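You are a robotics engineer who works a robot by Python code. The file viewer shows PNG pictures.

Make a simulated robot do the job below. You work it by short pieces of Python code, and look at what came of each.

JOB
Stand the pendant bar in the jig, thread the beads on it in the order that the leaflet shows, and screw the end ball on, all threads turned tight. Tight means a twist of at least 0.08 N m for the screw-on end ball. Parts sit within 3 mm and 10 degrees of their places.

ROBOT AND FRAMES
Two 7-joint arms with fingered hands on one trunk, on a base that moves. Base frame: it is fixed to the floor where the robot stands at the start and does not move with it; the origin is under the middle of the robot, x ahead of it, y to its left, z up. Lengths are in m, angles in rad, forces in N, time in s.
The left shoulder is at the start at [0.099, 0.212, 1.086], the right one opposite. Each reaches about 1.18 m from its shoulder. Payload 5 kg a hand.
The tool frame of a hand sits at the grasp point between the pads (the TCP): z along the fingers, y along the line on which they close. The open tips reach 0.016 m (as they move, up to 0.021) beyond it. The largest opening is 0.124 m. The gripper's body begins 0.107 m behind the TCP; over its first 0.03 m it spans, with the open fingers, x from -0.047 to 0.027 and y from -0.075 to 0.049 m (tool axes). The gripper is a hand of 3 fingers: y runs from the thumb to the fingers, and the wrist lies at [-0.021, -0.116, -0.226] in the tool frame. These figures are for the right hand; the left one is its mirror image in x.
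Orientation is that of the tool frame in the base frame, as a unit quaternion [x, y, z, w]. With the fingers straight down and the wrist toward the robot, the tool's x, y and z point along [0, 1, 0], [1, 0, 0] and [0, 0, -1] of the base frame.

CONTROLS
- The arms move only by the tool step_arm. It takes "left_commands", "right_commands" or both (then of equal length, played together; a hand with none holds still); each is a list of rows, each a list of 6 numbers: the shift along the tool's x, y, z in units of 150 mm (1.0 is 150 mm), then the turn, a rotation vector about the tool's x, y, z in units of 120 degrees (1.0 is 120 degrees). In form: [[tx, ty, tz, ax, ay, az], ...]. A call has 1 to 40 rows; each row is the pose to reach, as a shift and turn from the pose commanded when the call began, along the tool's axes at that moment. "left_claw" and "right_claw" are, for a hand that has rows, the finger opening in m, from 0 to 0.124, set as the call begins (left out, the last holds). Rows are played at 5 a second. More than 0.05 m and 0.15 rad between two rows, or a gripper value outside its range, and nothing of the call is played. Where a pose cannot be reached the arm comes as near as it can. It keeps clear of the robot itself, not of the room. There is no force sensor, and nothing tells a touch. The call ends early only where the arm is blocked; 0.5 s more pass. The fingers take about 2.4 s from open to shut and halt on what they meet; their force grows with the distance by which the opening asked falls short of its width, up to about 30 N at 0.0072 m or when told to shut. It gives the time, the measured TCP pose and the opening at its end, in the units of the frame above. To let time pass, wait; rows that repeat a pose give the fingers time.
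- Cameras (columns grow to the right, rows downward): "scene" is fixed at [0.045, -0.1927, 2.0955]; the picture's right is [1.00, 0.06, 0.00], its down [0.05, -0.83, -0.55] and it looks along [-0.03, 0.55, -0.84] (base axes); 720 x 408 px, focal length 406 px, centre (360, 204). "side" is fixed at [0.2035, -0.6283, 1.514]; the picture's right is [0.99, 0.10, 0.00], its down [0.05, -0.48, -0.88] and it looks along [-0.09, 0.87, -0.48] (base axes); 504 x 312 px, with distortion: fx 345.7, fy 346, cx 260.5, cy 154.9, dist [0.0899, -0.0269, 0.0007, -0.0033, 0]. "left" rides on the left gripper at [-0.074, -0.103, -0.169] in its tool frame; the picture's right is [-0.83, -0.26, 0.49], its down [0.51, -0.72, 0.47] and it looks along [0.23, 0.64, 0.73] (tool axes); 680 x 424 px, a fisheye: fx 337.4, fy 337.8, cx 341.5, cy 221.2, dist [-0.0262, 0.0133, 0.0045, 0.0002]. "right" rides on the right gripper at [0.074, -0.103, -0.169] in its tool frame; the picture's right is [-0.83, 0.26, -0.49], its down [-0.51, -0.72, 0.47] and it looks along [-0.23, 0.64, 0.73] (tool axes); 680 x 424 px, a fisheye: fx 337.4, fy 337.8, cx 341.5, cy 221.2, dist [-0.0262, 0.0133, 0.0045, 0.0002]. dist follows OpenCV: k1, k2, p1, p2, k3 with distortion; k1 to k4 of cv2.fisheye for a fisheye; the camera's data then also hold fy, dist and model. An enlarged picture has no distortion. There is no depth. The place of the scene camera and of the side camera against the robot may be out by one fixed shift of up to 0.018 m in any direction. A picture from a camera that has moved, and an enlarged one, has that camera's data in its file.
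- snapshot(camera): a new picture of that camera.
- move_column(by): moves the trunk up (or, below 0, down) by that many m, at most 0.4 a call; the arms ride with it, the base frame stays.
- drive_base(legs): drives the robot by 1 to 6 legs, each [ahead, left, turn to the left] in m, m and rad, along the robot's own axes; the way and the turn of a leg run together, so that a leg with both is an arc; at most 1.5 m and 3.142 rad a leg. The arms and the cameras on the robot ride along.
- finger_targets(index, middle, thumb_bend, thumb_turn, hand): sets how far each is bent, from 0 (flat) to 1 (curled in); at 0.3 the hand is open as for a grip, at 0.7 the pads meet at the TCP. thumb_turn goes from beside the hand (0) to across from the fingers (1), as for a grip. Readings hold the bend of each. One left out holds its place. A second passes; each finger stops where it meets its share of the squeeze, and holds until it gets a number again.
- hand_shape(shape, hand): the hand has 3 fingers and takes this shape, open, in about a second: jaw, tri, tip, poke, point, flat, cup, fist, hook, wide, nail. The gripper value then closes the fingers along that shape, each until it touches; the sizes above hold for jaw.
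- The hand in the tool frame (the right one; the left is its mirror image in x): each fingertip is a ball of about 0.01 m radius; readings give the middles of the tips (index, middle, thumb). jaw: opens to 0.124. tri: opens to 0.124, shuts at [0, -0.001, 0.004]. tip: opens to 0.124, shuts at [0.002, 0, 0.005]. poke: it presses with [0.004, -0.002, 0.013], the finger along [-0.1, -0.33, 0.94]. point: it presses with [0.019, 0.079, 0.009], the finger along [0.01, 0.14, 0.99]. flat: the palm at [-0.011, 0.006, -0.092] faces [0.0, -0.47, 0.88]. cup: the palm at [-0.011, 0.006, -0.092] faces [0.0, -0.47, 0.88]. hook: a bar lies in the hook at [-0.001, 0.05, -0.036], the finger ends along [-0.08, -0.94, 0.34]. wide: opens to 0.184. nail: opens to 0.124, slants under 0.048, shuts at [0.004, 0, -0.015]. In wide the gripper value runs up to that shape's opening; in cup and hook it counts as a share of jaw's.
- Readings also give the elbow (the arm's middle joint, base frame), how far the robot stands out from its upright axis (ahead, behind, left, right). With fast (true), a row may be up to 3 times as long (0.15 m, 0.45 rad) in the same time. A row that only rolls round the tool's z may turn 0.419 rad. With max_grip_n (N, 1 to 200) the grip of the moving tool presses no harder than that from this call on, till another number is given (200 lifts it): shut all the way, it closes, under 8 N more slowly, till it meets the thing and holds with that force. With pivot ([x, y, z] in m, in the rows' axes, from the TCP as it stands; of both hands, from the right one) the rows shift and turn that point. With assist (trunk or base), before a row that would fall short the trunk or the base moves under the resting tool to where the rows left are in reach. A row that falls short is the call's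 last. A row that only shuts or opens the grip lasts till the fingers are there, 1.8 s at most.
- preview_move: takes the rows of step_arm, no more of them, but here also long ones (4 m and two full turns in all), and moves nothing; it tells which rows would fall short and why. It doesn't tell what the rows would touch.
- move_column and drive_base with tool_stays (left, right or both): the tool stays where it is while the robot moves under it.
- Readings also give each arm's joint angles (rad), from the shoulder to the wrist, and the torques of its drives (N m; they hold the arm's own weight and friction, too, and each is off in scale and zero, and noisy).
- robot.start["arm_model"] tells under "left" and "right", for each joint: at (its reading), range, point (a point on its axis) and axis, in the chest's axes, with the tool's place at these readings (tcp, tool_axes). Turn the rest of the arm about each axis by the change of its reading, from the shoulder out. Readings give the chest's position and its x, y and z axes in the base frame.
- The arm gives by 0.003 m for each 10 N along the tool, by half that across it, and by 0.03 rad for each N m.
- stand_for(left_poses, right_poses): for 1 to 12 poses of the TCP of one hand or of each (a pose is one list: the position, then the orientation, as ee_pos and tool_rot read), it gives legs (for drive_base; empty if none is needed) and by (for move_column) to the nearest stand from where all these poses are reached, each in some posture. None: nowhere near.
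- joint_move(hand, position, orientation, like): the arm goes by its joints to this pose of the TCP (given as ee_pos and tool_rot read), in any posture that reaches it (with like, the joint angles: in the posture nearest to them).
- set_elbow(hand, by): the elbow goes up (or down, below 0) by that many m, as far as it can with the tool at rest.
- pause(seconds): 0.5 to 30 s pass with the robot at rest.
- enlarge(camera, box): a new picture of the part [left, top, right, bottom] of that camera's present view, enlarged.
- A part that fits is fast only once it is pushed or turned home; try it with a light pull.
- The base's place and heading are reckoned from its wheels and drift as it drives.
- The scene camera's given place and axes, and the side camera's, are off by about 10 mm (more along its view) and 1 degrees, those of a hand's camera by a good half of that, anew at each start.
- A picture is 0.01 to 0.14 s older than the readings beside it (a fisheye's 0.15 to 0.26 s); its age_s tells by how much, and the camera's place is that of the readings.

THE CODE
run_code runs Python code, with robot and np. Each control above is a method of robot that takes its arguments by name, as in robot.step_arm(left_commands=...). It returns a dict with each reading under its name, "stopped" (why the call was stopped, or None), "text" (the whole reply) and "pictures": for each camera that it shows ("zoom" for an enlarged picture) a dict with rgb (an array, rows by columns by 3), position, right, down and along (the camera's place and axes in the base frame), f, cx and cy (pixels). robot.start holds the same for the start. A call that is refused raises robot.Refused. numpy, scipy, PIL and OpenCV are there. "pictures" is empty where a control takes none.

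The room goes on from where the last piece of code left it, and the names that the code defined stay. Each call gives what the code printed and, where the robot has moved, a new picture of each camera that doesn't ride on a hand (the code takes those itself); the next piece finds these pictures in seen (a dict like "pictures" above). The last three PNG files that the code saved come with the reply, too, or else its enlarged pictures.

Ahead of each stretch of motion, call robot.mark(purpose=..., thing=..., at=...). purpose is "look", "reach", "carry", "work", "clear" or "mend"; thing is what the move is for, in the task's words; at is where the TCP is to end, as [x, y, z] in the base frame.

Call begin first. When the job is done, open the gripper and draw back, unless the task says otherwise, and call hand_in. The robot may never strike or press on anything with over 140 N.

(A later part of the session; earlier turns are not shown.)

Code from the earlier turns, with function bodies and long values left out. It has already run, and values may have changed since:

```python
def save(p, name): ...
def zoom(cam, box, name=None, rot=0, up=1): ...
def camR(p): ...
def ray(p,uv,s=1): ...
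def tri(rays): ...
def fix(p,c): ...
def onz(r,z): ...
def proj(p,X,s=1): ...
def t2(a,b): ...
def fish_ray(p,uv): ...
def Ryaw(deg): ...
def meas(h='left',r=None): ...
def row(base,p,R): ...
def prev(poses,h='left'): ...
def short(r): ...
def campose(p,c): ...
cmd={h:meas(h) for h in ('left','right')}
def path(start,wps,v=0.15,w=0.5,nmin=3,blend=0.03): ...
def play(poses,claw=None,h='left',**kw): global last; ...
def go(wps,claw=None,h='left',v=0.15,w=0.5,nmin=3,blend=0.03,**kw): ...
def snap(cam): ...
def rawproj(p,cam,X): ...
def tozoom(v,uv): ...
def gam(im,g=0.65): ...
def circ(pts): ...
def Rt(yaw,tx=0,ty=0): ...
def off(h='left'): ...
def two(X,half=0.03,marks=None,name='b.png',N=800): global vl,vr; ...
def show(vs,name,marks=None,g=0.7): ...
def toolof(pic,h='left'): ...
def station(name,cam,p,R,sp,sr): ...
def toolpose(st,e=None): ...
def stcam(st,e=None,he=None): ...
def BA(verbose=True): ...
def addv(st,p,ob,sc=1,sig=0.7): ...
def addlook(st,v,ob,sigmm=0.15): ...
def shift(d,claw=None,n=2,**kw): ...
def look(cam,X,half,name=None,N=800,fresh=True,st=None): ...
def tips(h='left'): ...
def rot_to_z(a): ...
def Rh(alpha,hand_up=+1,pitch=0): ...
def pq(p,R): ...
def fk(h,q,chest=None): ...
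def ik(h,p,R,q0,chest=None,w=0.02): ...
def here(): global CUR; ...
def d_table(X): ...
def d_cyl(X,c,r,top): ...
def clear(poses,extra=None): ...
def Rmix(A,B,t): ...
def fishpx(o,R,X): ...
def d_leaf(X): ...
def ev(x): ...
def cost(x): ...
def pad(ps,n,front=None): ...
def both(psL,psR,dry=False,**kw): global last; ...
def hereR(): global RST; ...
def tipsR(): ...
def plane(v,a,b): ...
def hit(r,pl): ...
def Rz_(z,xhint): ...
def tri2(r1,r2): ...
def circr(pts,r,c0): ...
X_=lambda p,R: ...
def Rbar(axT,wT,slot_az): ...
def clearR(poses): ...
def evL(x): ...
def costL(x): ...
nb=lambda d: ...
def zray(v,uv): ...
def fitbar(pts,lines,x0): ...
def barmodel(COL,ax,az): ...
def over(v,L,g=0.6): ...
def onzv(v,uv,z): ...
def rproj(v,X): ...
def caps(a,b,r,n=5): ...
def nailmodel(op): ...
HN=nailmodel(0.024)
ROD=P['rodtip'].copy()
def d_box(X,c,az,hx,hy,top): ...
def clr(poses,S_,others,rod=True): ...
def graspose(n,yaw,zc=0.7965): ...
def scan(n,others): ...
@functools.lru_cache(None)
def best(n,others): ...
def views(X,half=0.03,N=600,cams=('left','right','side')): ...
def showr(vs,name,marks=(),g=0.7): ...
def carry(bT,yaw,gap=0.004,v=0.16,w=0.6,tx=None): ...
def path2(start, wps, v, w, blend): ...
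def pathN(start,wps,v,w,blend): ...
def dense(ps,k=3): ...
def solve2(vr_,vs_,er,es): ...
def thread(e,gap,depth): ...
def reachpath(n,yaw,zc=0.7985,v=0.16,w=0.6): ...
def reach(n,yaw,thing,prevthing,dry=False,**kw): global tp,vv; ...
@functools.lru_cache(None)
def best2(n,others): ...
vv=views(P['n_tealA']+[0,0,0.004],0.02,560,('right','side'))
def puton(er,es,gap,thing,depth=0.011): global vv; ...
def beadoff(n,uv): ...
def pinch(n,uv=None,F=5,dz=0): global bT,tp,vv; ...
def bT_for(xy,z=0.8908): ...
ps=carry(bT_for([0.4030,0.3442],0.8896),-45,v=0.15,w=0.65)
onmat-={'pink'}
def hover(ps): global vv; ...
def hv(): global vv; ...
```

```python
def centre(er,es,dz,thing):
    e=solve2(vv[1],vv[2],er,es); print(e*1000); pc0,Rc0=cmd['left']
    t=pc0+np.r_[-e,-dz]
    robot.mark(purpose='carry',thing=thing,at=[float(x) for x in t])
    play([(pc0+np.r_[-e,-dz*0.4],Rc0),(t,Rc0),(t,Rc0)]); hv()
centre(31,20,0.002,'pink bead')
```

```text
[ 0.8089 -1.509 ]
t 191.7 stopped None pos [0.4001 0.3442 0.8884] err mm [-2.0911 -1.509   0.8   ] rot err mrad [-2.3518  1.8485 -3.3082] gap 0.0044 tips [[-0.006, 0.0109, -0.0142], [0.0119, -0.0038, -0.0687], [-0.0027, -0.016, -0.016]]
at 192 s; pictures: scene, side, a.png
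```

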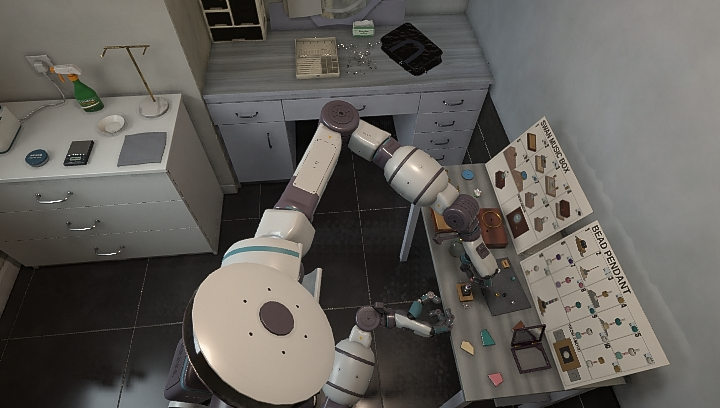

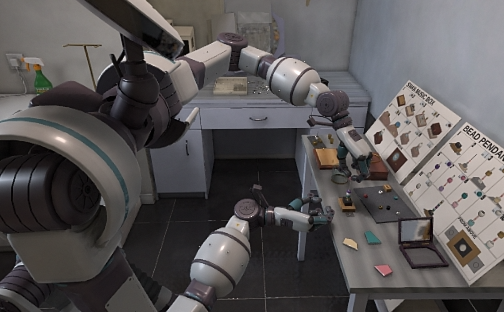

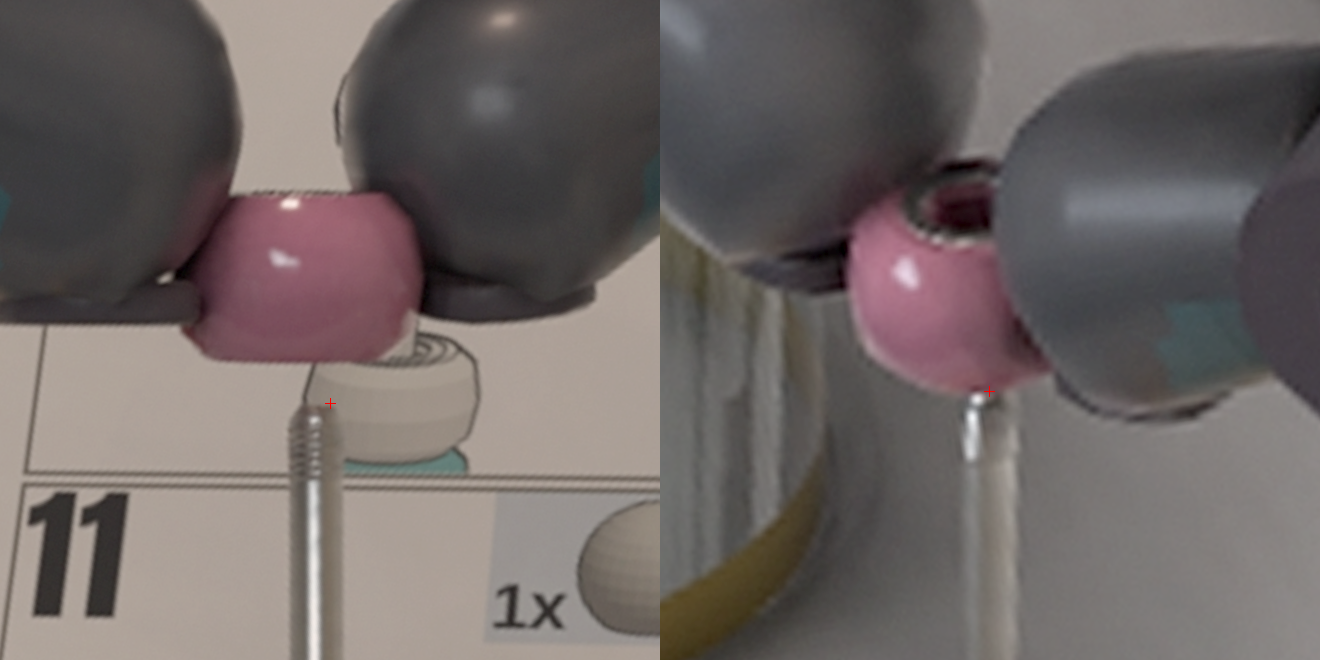

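```python
last=robot.pause(seconds=0.5); print(meas()[0]); hv()
```

```text
[0.4002 0.3442 0.8884]
at 192 s; pictures: scene, side, a.png
```

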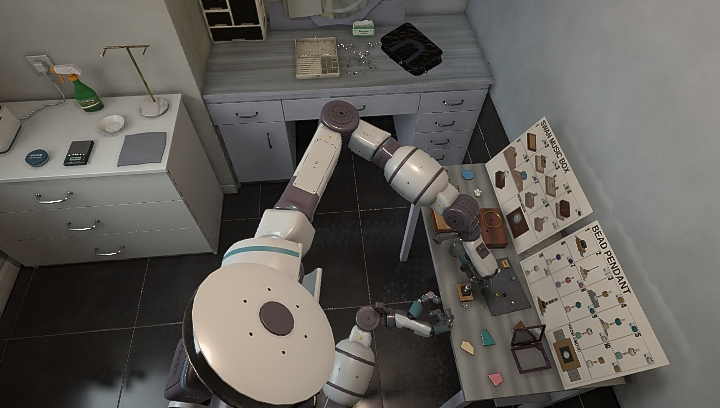

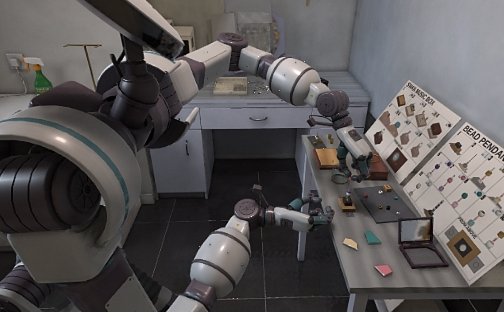

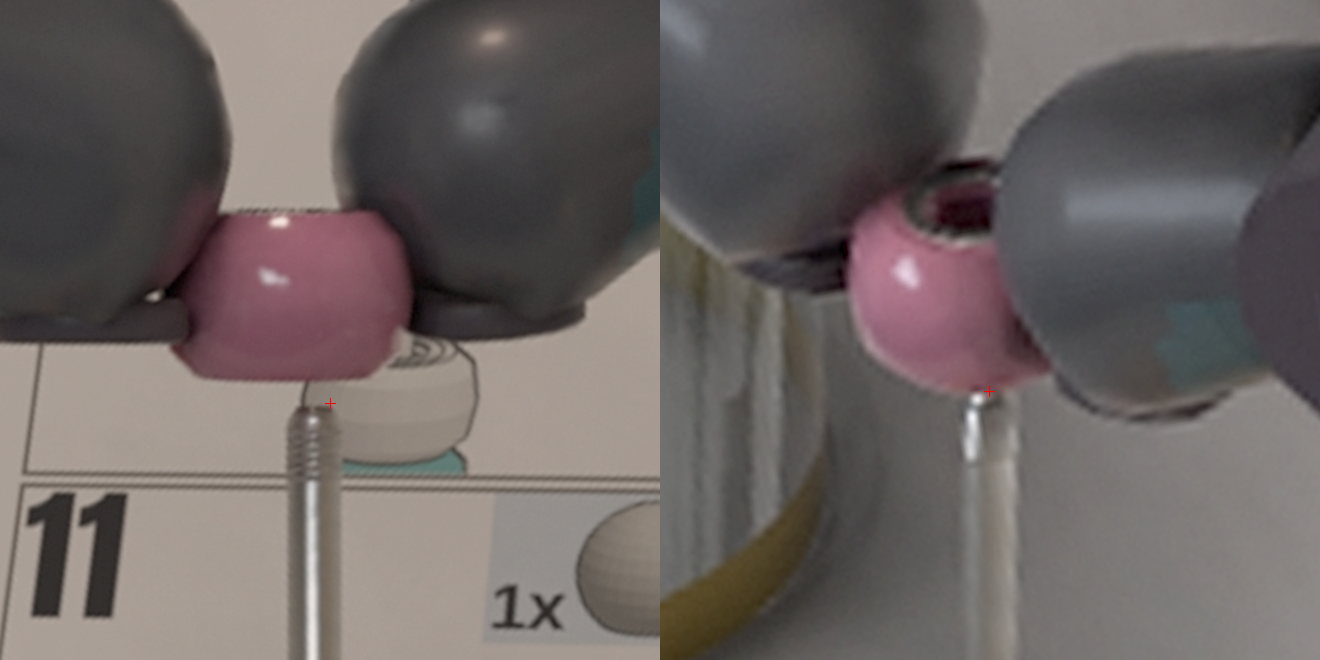

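```python
e=solve2(vv[1],vv[2],-26*0.62,-19*0.62); print(e*1000); pc0,Rc0=cmd['left']
ps=[(pc0+np.r_[-e*t,z],Rc0) for t,z in [(0.5,0),(1,-0.0003),(1,-0.0014),(1,-0.003),(1,-0.006),(1,-0.010),(1,-0.0124),(1,-0.0124)]]
play(ps)
showr(views(ROD+[0,0,-0.006],0.018,500,('right','side')),'a.png',[ROD])
```

```text
[-0.5032  0.756 ]
t 194.1 stopped None pos [0.4013 0.3443 0.8759] err mm [-1.3943 -0.653   0.7   ] rot err mrad [-2.3518  1.8485 -3.3082] gap 0.0044 tips [[-0.006, 0.0109, -0.0142], [0.0119, -0.0038, -0.0687], [-0.0027, -0.016, -0.016]]
at 194 s; pictures: scene, side, a.png
```

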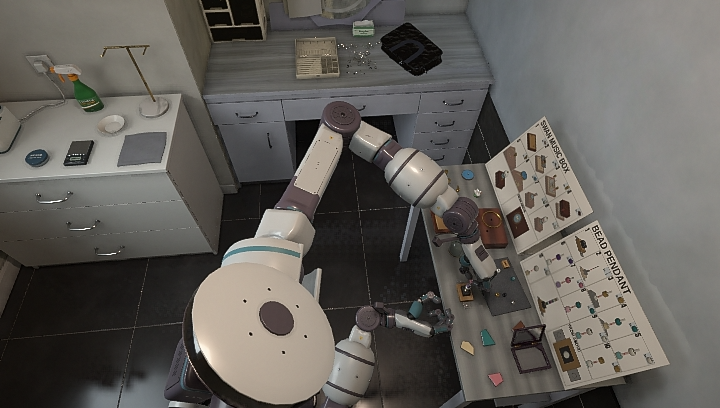

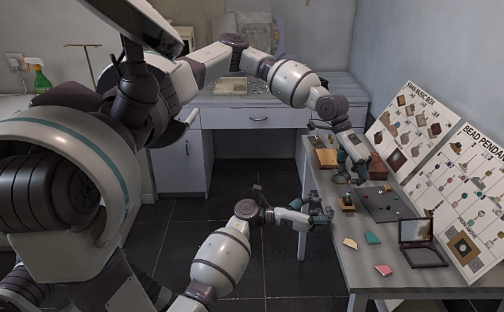

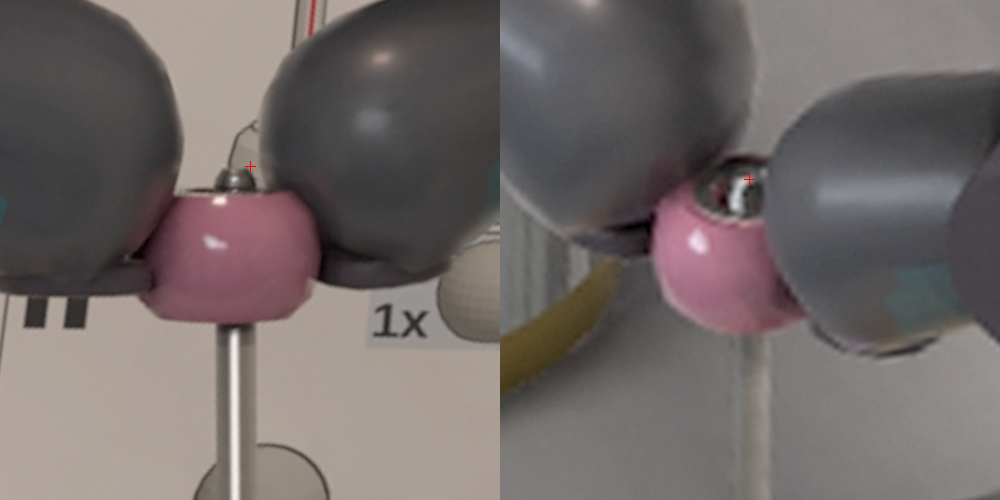

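```python
for y in list(range(-115,-85,4))+list(range(-30,1,5)): print(y,clr([graspose('tealB',y,0.798)],HN,onmat-{'tealB'}))
for y in (-104,-10,-5): print(y,prev(reachpath('tealB',y,v=0.15,w=0.7,zc=0.798))['text'].split('\n')[0][:120])
```

```text
-115 {'leaf': (0.0053, 0, 41), 'black': (0.0125, 0, 4), 'holder': (0.0133, 0, 16)}
-111 {'leaf': (0.0112, 0, 41), 'holder': (0.0114, 0, 16), 'black': (0.0133, 0, 4)}
-107 {'holder': (0.0092, 0, 17), 'black': (0.0146, 0, 4), 'leaf': (0.0174, 0, 41)}
-103 {'holder': (0.0065, 0, 20), 'black': (0.0163, 0, 4), 'leaf': (0.0228, 0, 22)}
-99 {'holder': (0.0033, 0, 20), 'black': (0.0183, 0, 4), 'ball': (0.0235, 0, 8)}
-95 {'holder': (0.0001, 0, 20), 'black': (0.0206, 0, 4), 'ball': (0.0239, 0, 8)}
-91 {'holder': (-0.0032, 0, 20), 'black': (0.0231, 0, 4), 'ball': (0.0248, 0, 8)}
-87 {'holder': (-0.0065, 0, 20), 'black': (0.0258, 0, 4), 'ball': (0.0261, 0, 8)}
-30 {'whiteB': (-0.0062, 0, 23), 'holder': (-0.0008, 0, 22), 'leaf': (0.0148, 0, 6)}
-25 {'whiteB': (-0.0062, 0, 23), 'holder': (0.0025, 0, 22), 'leaf': (0.0132, 0, 6)}
-20 {'whiteB': (-0.0062, 0, 23), 'holder': (0.006, 0, 22), 'leaf': (0.0119, 0, 6)}
-15 {'whiteB': (-0.0055, 0, 23), 'holder': (0.0096, 0, 22), 'leaf': (0.0109, 0, 6)}
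-10 {'whiteB': (-0.0038, 0, 22), 'leaf': (0.0096, 0, 11), 'holder': (0.0133, 0, 22)}
-5 {'whiteB': (-0.0016, 0, 22), 'leaf': (0.0084, 0, 11), 'holder': (0.0161, 0, 30)}
0 {'whiteB': (0.0016, 0, 22), 'leaf': (0.0074, 0, 11), 'holder': (0.0151, 0, 30)}
-104 every row is in reach
-10 every row is in reach
-5 every row is in reach
at 194 s; pictures: scene, side
```

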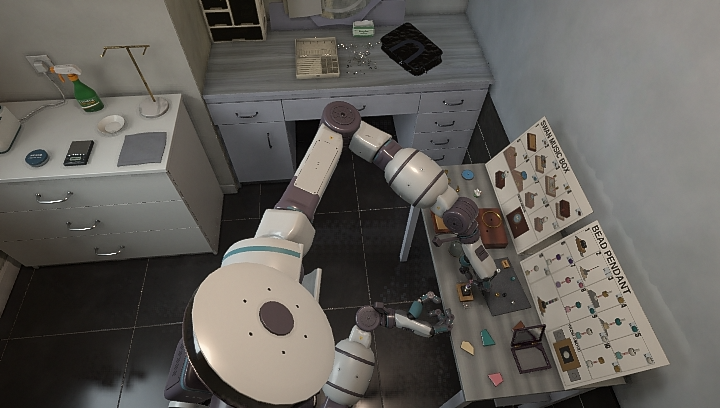

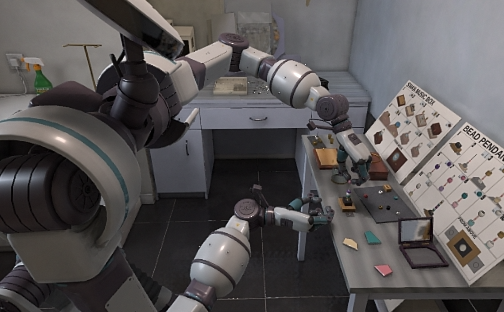

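```python
OFF=np.array([-0.0020,0.0,0.0004])
reach('tealB',-105,'teal bead','pink bead',v=0.16,w=0.7,zc=0.798)
```

```text
17 {'holder': (0.008, 50, 20), 'rod': (0.0111, 0, 15), 'black': (0.0154, 50, 4)}
every row is in reach
t 195.5 stopped None pos [0.4014 0.3443 0.8759] err mm [-1.2943 -0.653   0.7   ] rot err mrad [-2.3518  1.8485 -3.3082] gap 0.0232 tips [[-0.0045, 0.0221, -0.0136], [0.0117, -0.0034, -0.057], [-0.0039, -0.0236, -0.0166]]
t 199.4 stopped None pos [0.568  0.3933 0.7845] err mm [-2.334  -1.348   2.2227] rot err mrad [-2.389   3.1873 -1.1419] gap 0.0232 tips [[-0.0048, 0.0226, -0.0142], [0.0117, -0.0034, -0.057], [-0.0039, -0.0236, -0.0166]]
L70 tool at [0.5676 0.3939 0.7831] read-cmd [-3.4012 -1.5693  1.311 ]
pinch - bead, by readings [-0.6341 -0.7338  3.7218]
at 199 s; pictures: scene, side, a.png, b.png
```

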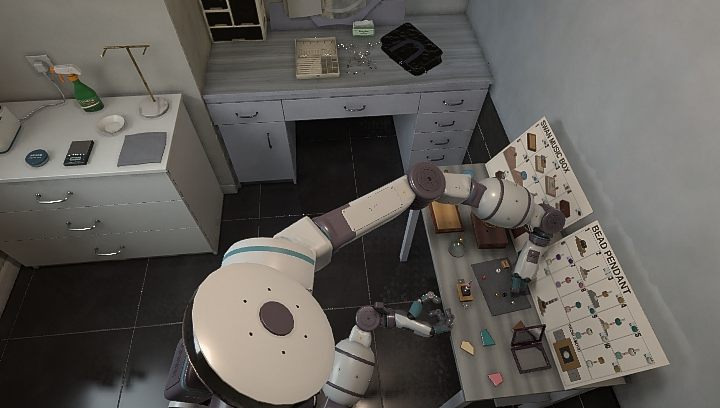

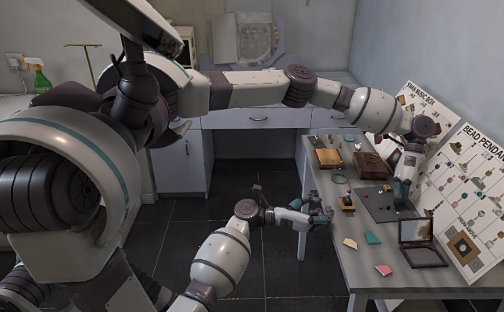

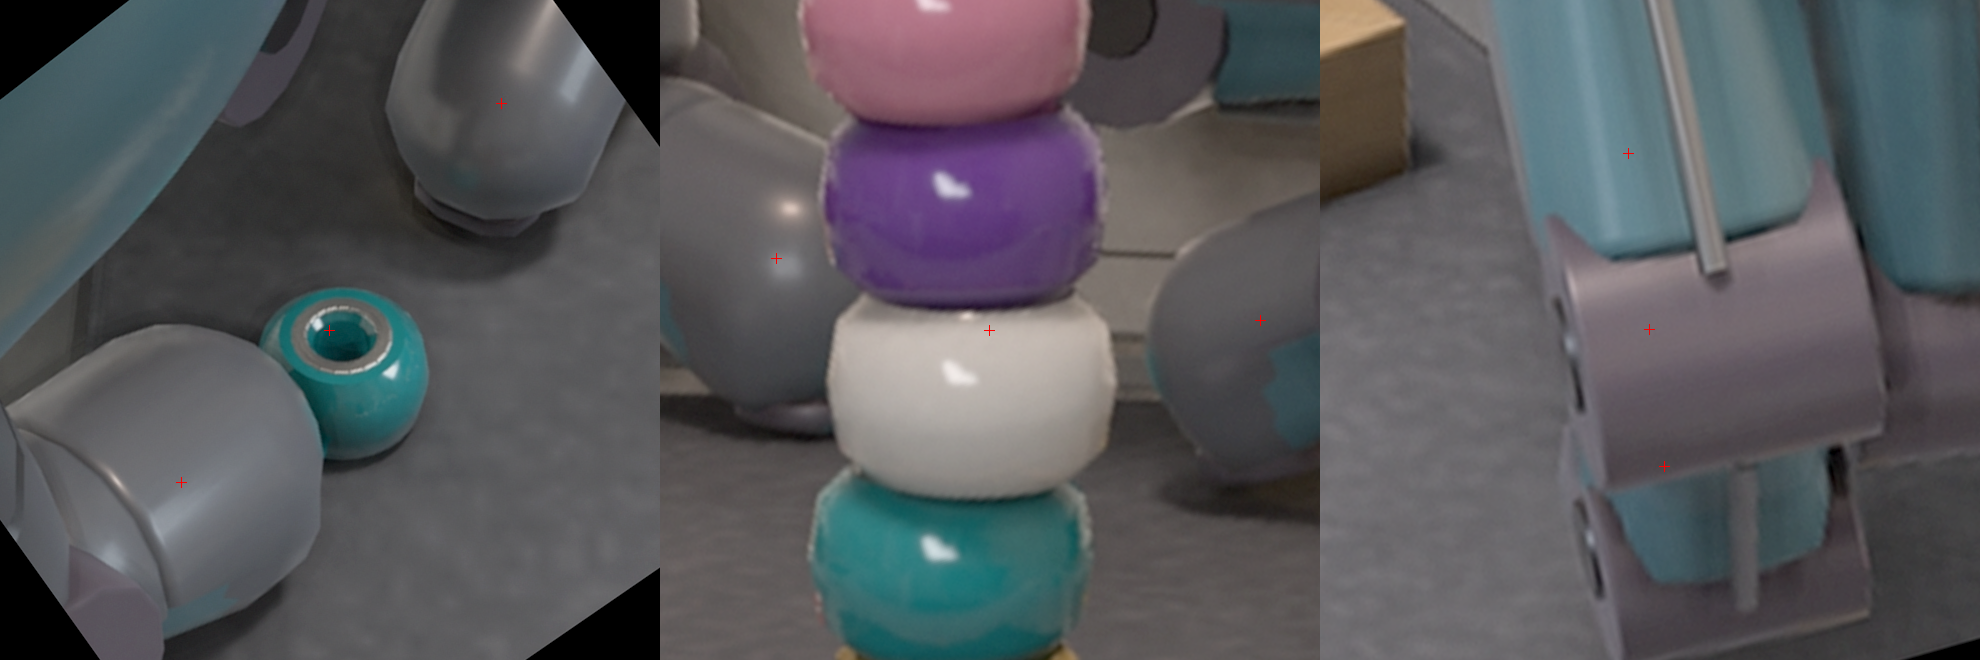

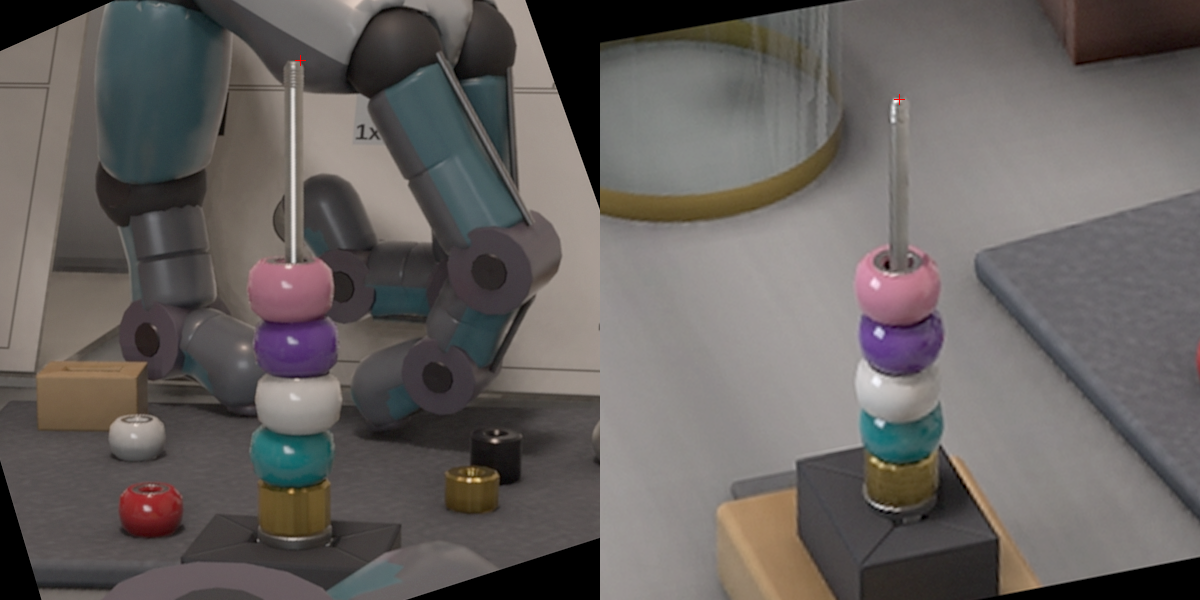

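```python
pinch('tealB',None,dz=-0.0007)
```

```text
t 199.8 stopped None pos [0.5685 0.392  0.7827] err mm [-1.834  -2.648   1.1227] rot err mrad [-2.389   3.1873 -1.1419] gap 0.0232 tips [[-0.0048, 0.0226, -0.0142], [0.0117, -0.0034, -0.057], [-0.0039, -0.0236, -0.0166]]
t 201.5 stopped None pos [0.5681 0.3932 0.7828] err mm [-2.234  -1.448   1.2227] rot err mrad [-2.389   3.1873 -1.1419] gap 0.0038 tips [[-0.0065, 0.0099, -0.0137], [0.012, -0.0039, -0.0657], [-0.0036, -0.0158, -0.0162]]
L71 tool at [0.5677 0.3938 0.7823] read-cmd [-3.2824 -1.6576  1.0063]
[-0.0011  0.0003  0.0023]
at 202 s; pictures: scene, side, a.png
```

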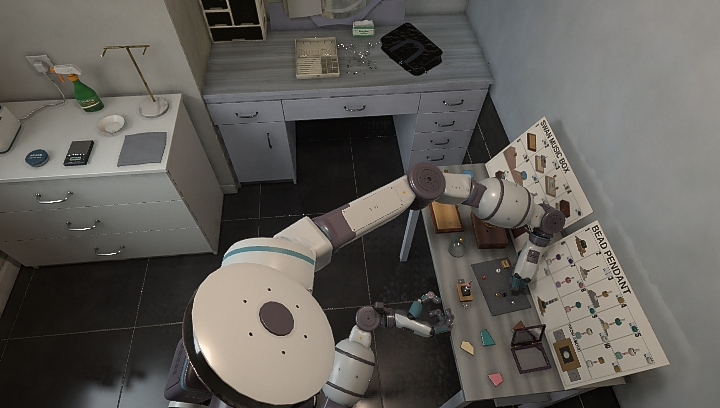

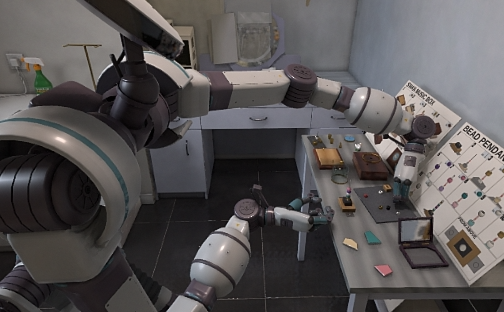

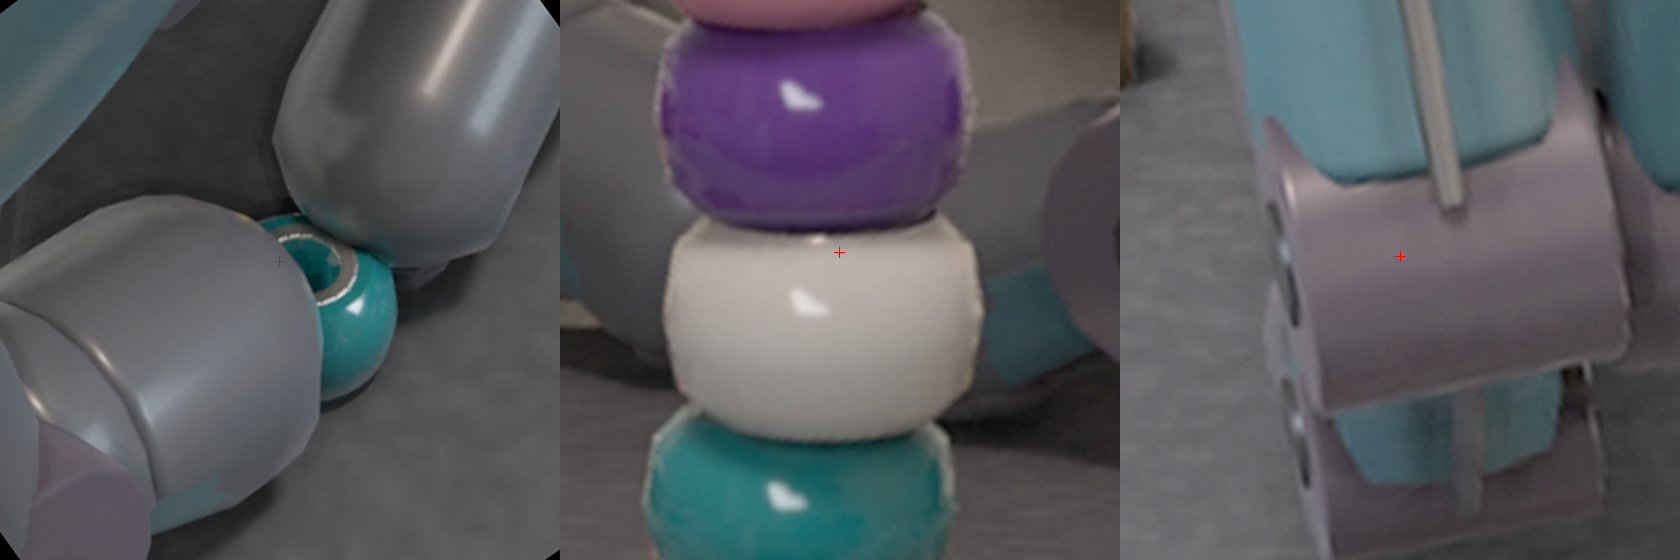

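```python
ps=carry(bT_for([0.4030,0.3450],0.8896),-45,v=0.15,w=0.7)
onmat-={'tealB'}
robot.mark(purpose='carry',thing='teal bead',at=[float(x) for x in ps[-1][0]])
hover(ps)
```

```text
18 {'holder': (0.0045, 0, 20), 'rod': (0.0115, 53, 0), 'leaf': (0.0207, 0, 41)} every row is in reach
t 205.7 stopped None pos [0.4014 0.3421 0.8889] err mm [-1.6 -2.9 -0.7] rot err mrad [-0.4788  2.5499 -5.1301] gap 0.0027 tips [[-0.0065, 0.0099, -0.0137], [0.0118, -0.0027, -0.0689], [-0.0036, -0.0158, -0.0162]]
at 206 s; pictures: scene, side, a.png
```

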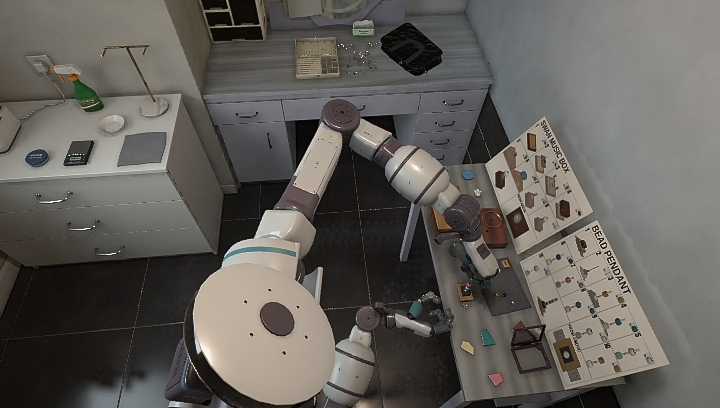

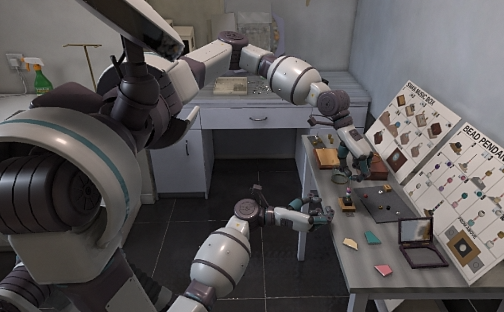

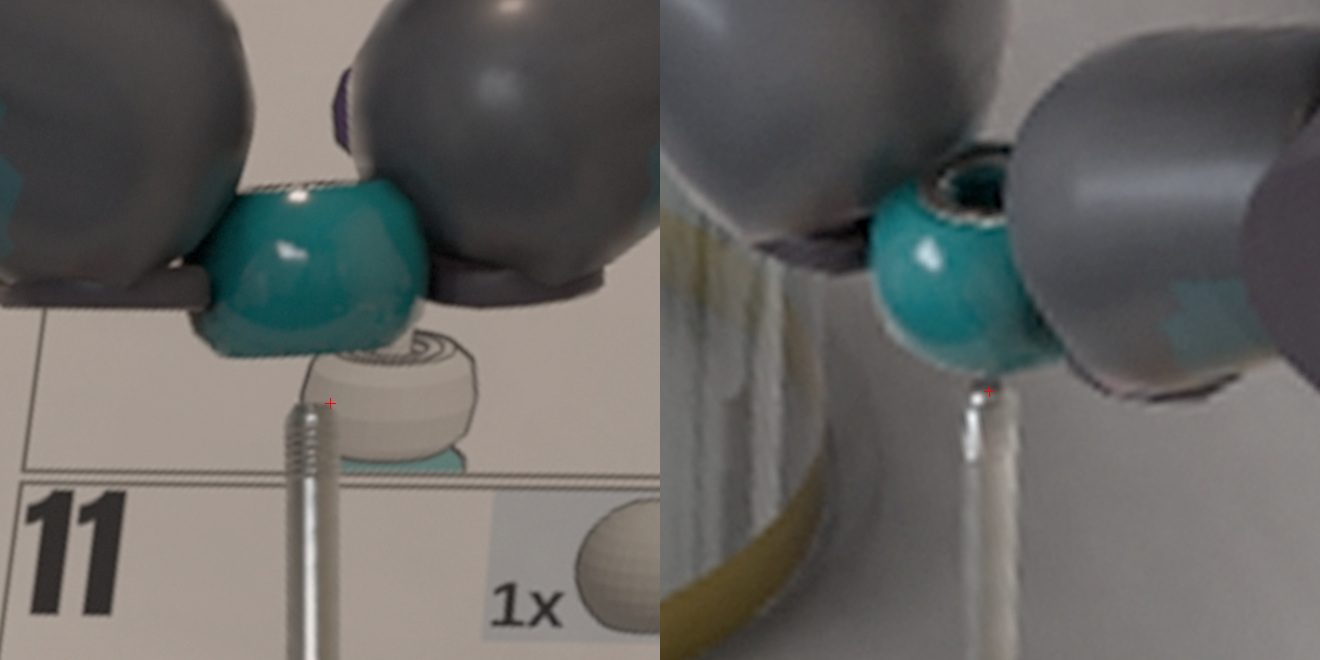

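```python
puton(0,0,0.0028,'teal bead')
for y in list(range(-85,-20,5)): print(y,clr([graspose('whiteB',y,0.798)],HN,onmat-{'whiteB'}))
```

```text
[ 0. -0.]
t 207.4 stopped None pos [0.4012 0.3455 0.876 ] err mm [-1.8  0.5  0.2] rot err mrad [-2.2336  1.746  -7.7647] gap 0.0028 tips [[-0.0065, 0.0099, -0.0137], [0.0118, -0.0027, -0.0689], [-0.0036, -0.0158, -0.0162]]
-85 {'holder': (0.0014, 0, 17), 'box': (0.0252, 0, 27), 'black': (0.0257, 0, 8)}
-80 {'holder': (0.0044, 0, 16), 'box': (0.0246, 0, 27), 'black': (0.0264, 0, 8)}
-75 {'holder': (0.0052, 0, 30), 'box': (0.0245, 0, 27), 'black': (0.0278, 0, 8)}
-70 {'holder': (0.0046, 0, 30), 'box': (0.0247, 0, 27), 'black': (0.0298, 0, 8)}
-65 {'holder': (0.0043, 0, 30), 'box': (0.0254, 0, 27), 'black': (0.0323, 0, 8)}
-60 {'holder': (0.004, 0, 30), 'box': (0.0265, 0, 27), 'black': (0.0347, 0, 4)}
-55 {'holder': (0.0039, 0, 30), 'box': (0.028, 0, 27), 'black': (0.0375, 0, 4)}
-50 {'holder': (0.004, 0, 30), 'box': (0.0299, 0, 27), 'black': (0.0405, 0, 4)}
-45 {'holder': (0.004, 0, 30), 'box': (0.0322, 0, 27), 'red': (0.0425, 0, 15)}
-40 {'holder': (0.004, 0, 30), 'box': (0.0348, 0, 27), 'red': (0.0407, 0, 15)}
-35 {'holder': (0.0041, 0, 30), 'box': (0.0378, 0, 27), 'red': (0.0384, 0, 20)}
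-30 {'holder': (0.0042, 0, 30), 'red': (0.0344, 0, 20), 'box': (0.0411, 0, 27)}
-25 {'holder': (0.0044, 0, 30), 'red': (0.0304, 0, 20), 'dome': (0.0402, 0, 40)}
at 207 s; pictures: scene, side, a.png
```

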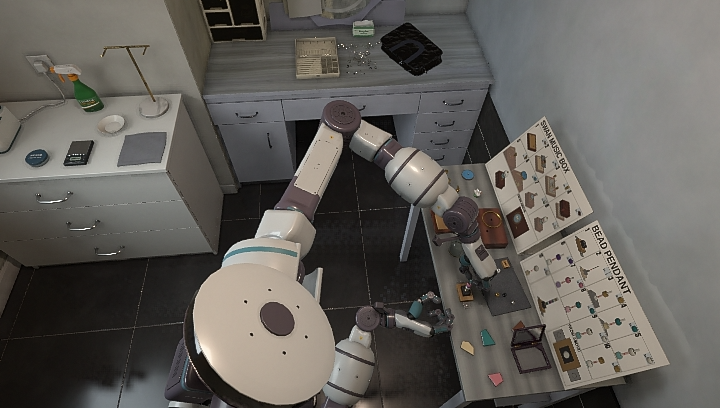

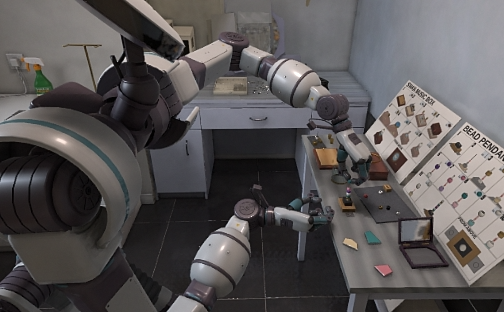

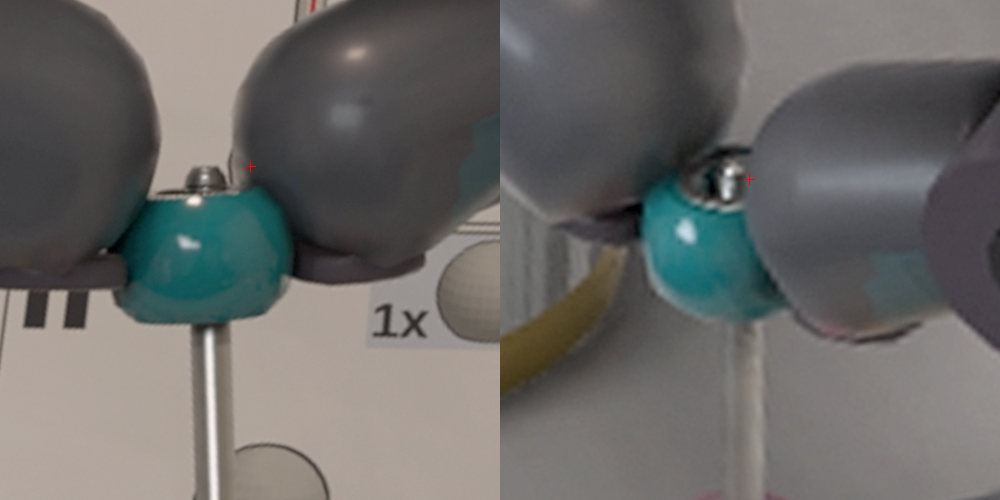

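```python
OFF=np.array([-0.0028,-0.0003,0.0004])
reach('whiteB',-50,'white bead','teal bead',v=0.14,w=0.7,zc=0.798)
```

```text
13 {'holder': (0.004, 38, 30), 'rod': (0.0111, 0, 0), 'box': (0.0299, 38, 27)}
every row is in reach
t 209.0 stopped None pos [0.4013 0.3455 0.8761] err mm [-1.7  0.5  0.3] rot err mrad [-2.2336  1.746  -7.7647] gap 0.025 tips [[-0.0041, 0.0219, -0.0145], [0.0134, -0.0041, -0.0568], [-0.0032, -0.0232, -0.0167]]
t 212.1 stopped None pos [0.5282 0.4248 0.7819] err mm [-0.2224 -1.6852 -0.3773] rot err mrad [ 1.6126  0.3913 -2.102 ] gap 0.025 tips [[-0.0041, 0.0219, -0.0145], [0.0134, -0.0041, -0.0568], [-0.0032, -0.0232, -0.0167]]
L72 tool at [0.5265 0.4255 0.7823] read-cmd [-0.9516 -1.7077 -0.3202]
pinch - bead, by readings [ 0.9219 -0.7178  2.8779]
at 212 s; pictures: scene, side, a.png, b.png
```

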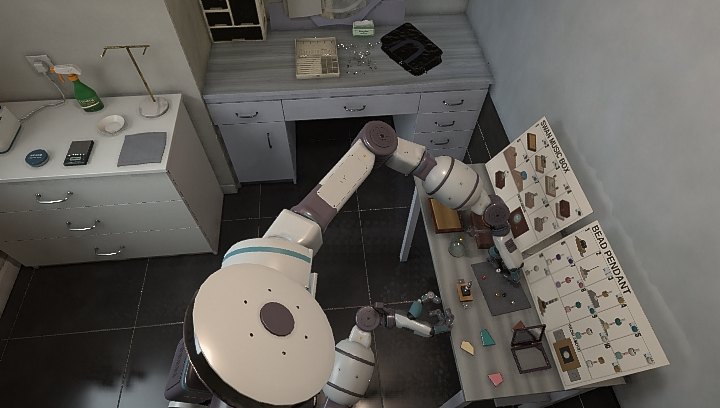

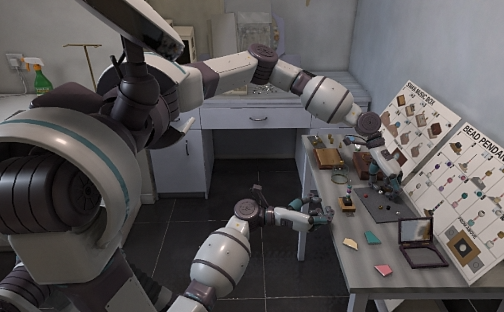

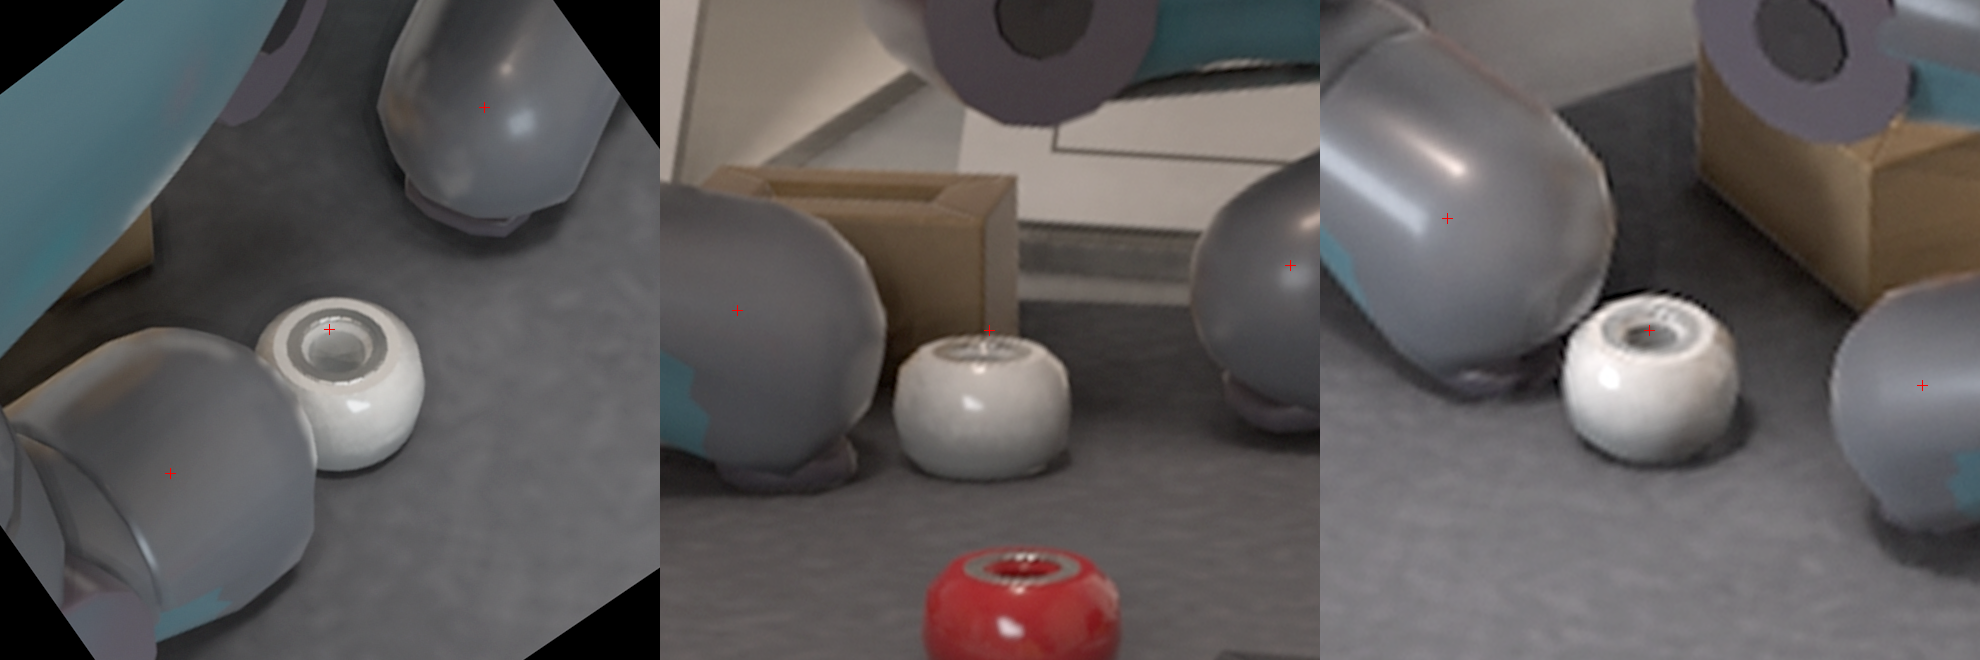

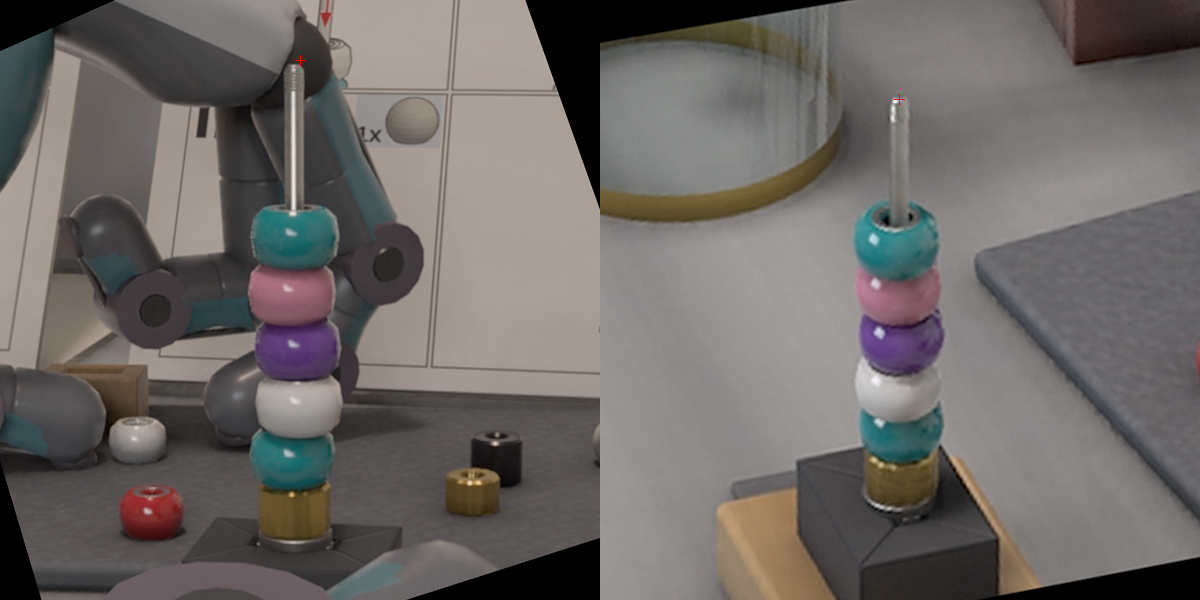

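```python
pinch('whiteB',(338,346),dz=0.0003)
```

```text
bead off in tool [-1.6608 -2.4143  2.7168]
t 212.6 stopped None pos [0.5259 0.4239 0.7816] err mm [-1.2557 -1.5222 -0.9773] rot err mrad [ 1.6126  0.3913 -2.102 ] gap 0.025 tips [[-0.0041, 0.0219, -0.0145], [0.0134, -0.0041, -0.0568], [-0.0032, -0.0232, -0.0167]]
t 214.5 stopped None pos [0.5261 0.4239 0.782 ] err mm [-1.0557 -1.5222 -0.5773] rot err mrad [ 1.6126  0.3913 -2.102 ] gap 0.0053 tips [[-0.0058, 0.0112, -0.0139], [0.0124, -0.0041, -0.0654], [-0.004, -0.0162, -0.0158]]
L73 tool at [0.5252 0.4248 0.7827] read-cmd [-1.1458 -1.0384 -0.1278]
[-0.0012 -0.0015  0.0026]
at 215 s; pictures: scene, side, a.png
```

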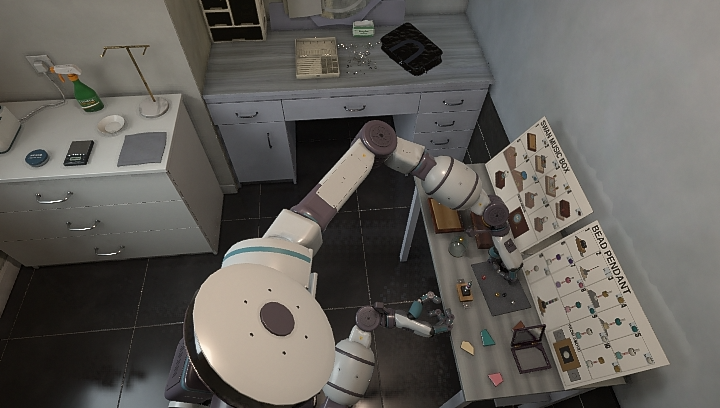

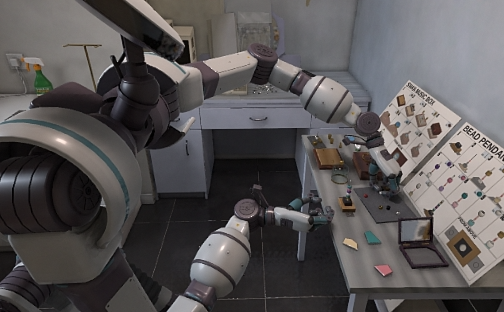

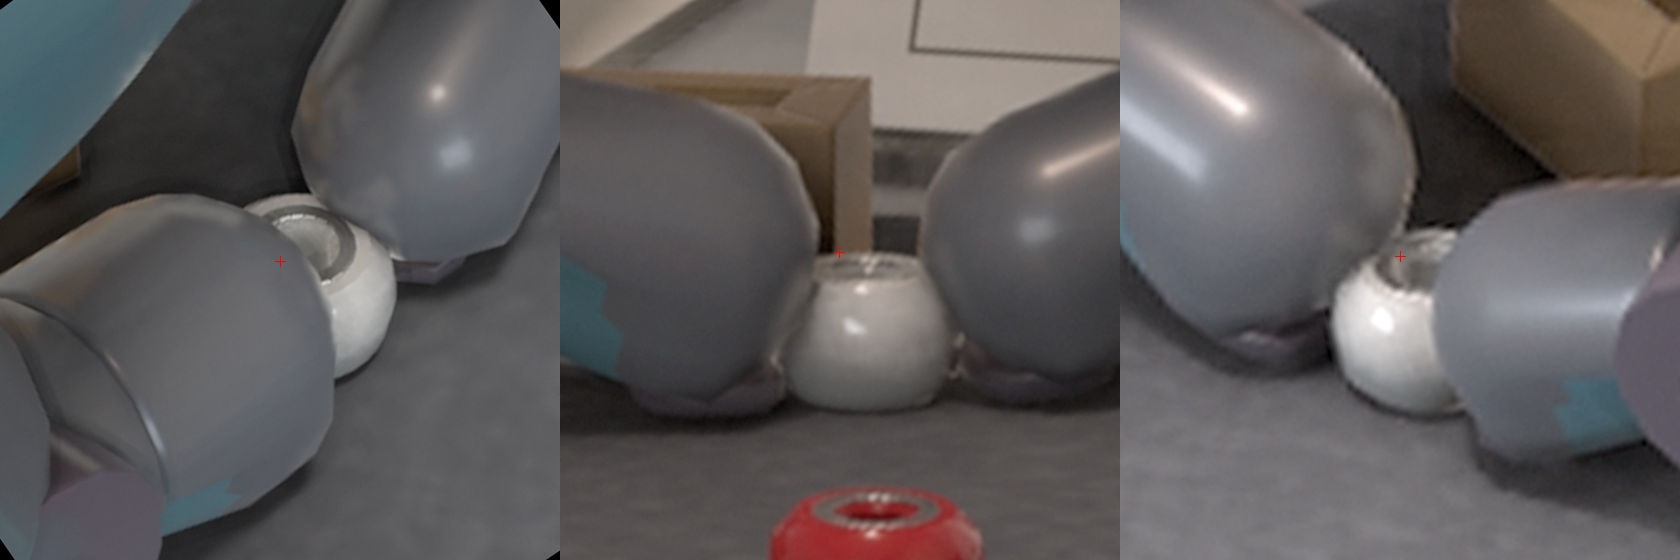

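```python
ps=carry(bT_for([0.4018,0.3432],0.8890),-45,v=0.14,w=0.7)
onmat-={'whiteB'}
robot.mark(purpose='carry',thing='white bead',at=[float(x) for x in ps[-1][0]])
hover(ps)
```

```text
13 {'holder': (0.0054, 0, 30), 'rod': (0.0107, 38, 15), 'box': (0.0309, 0, 27)} every row is in reach
t 217.6 stopped None pos [0.4004 0.3411 0.8891] err mm [-1.4 -2.1  0.1] rot err mrad [-4.3167  1.1861  1.123 ] gap 0.005 tips [[-0.0058, 0.0112, -0.0139], [0.0124, -0.0041, -0.0654], [-0.004, -0.0162, -0.0158]]
at 218 s; pictures: scene, side, a.png
```

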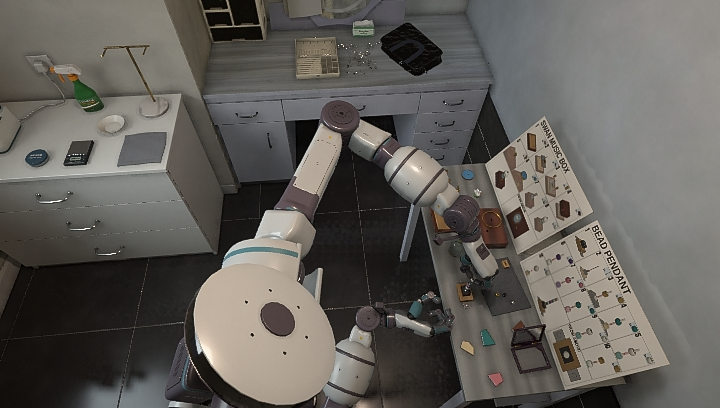

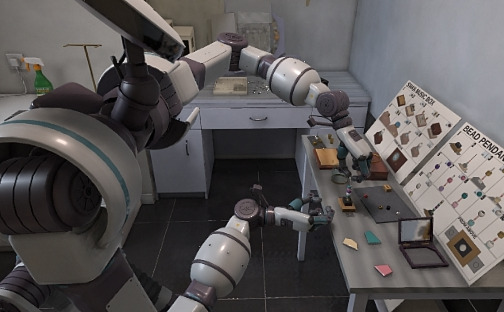

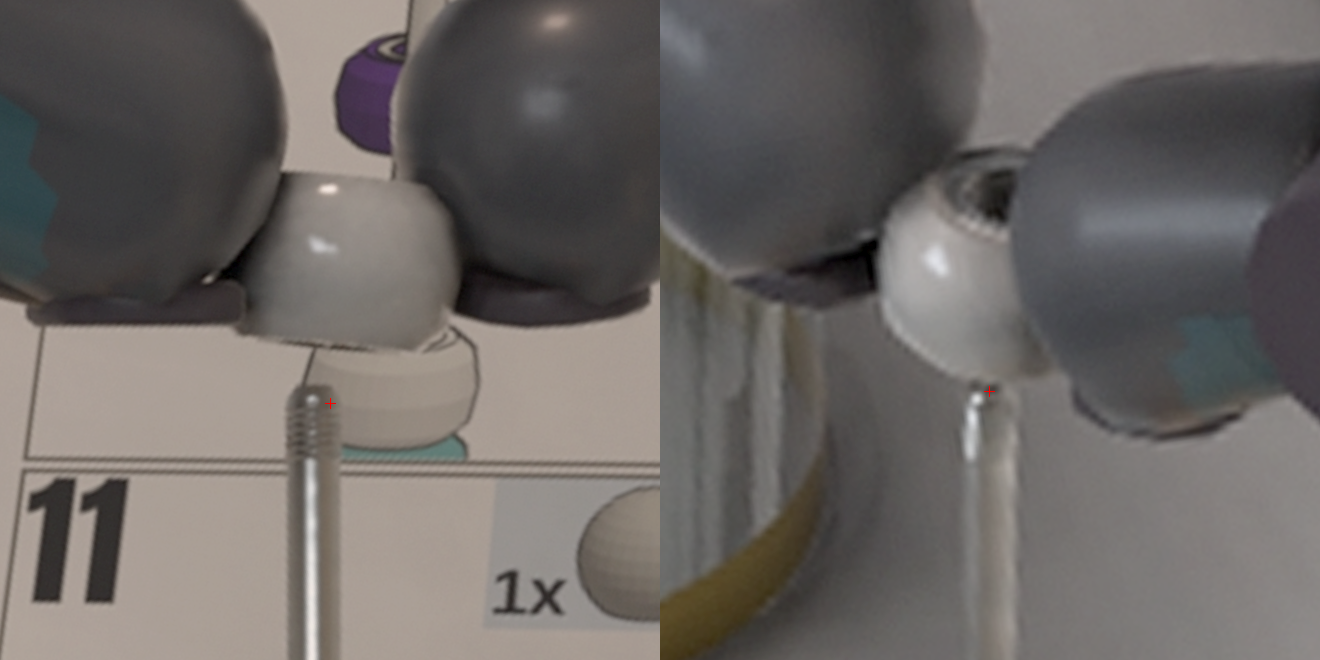

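```python
print(last['chest position'],last['left_joint angles'])
last=robot.pause(seconds=0.5); print((meas()[0]-cmd['left'][0])*1000); hv()
print(last['chest position'],last['left_joint angles'])
```

```text
[-0.1835, 0.0006, 1.1956] [2.426, 1.386, -2.1, 2.028, -1.452, 0.646, 2.899]
[-1.4 -2.1 -0.2]
[-0.1835, 0.0006, 1.1956] [2.426, 1.386, -2.1, 2.028, -1.45, 0.646, 2.899]
at 218 s; pictures: scene, side, a.png
```

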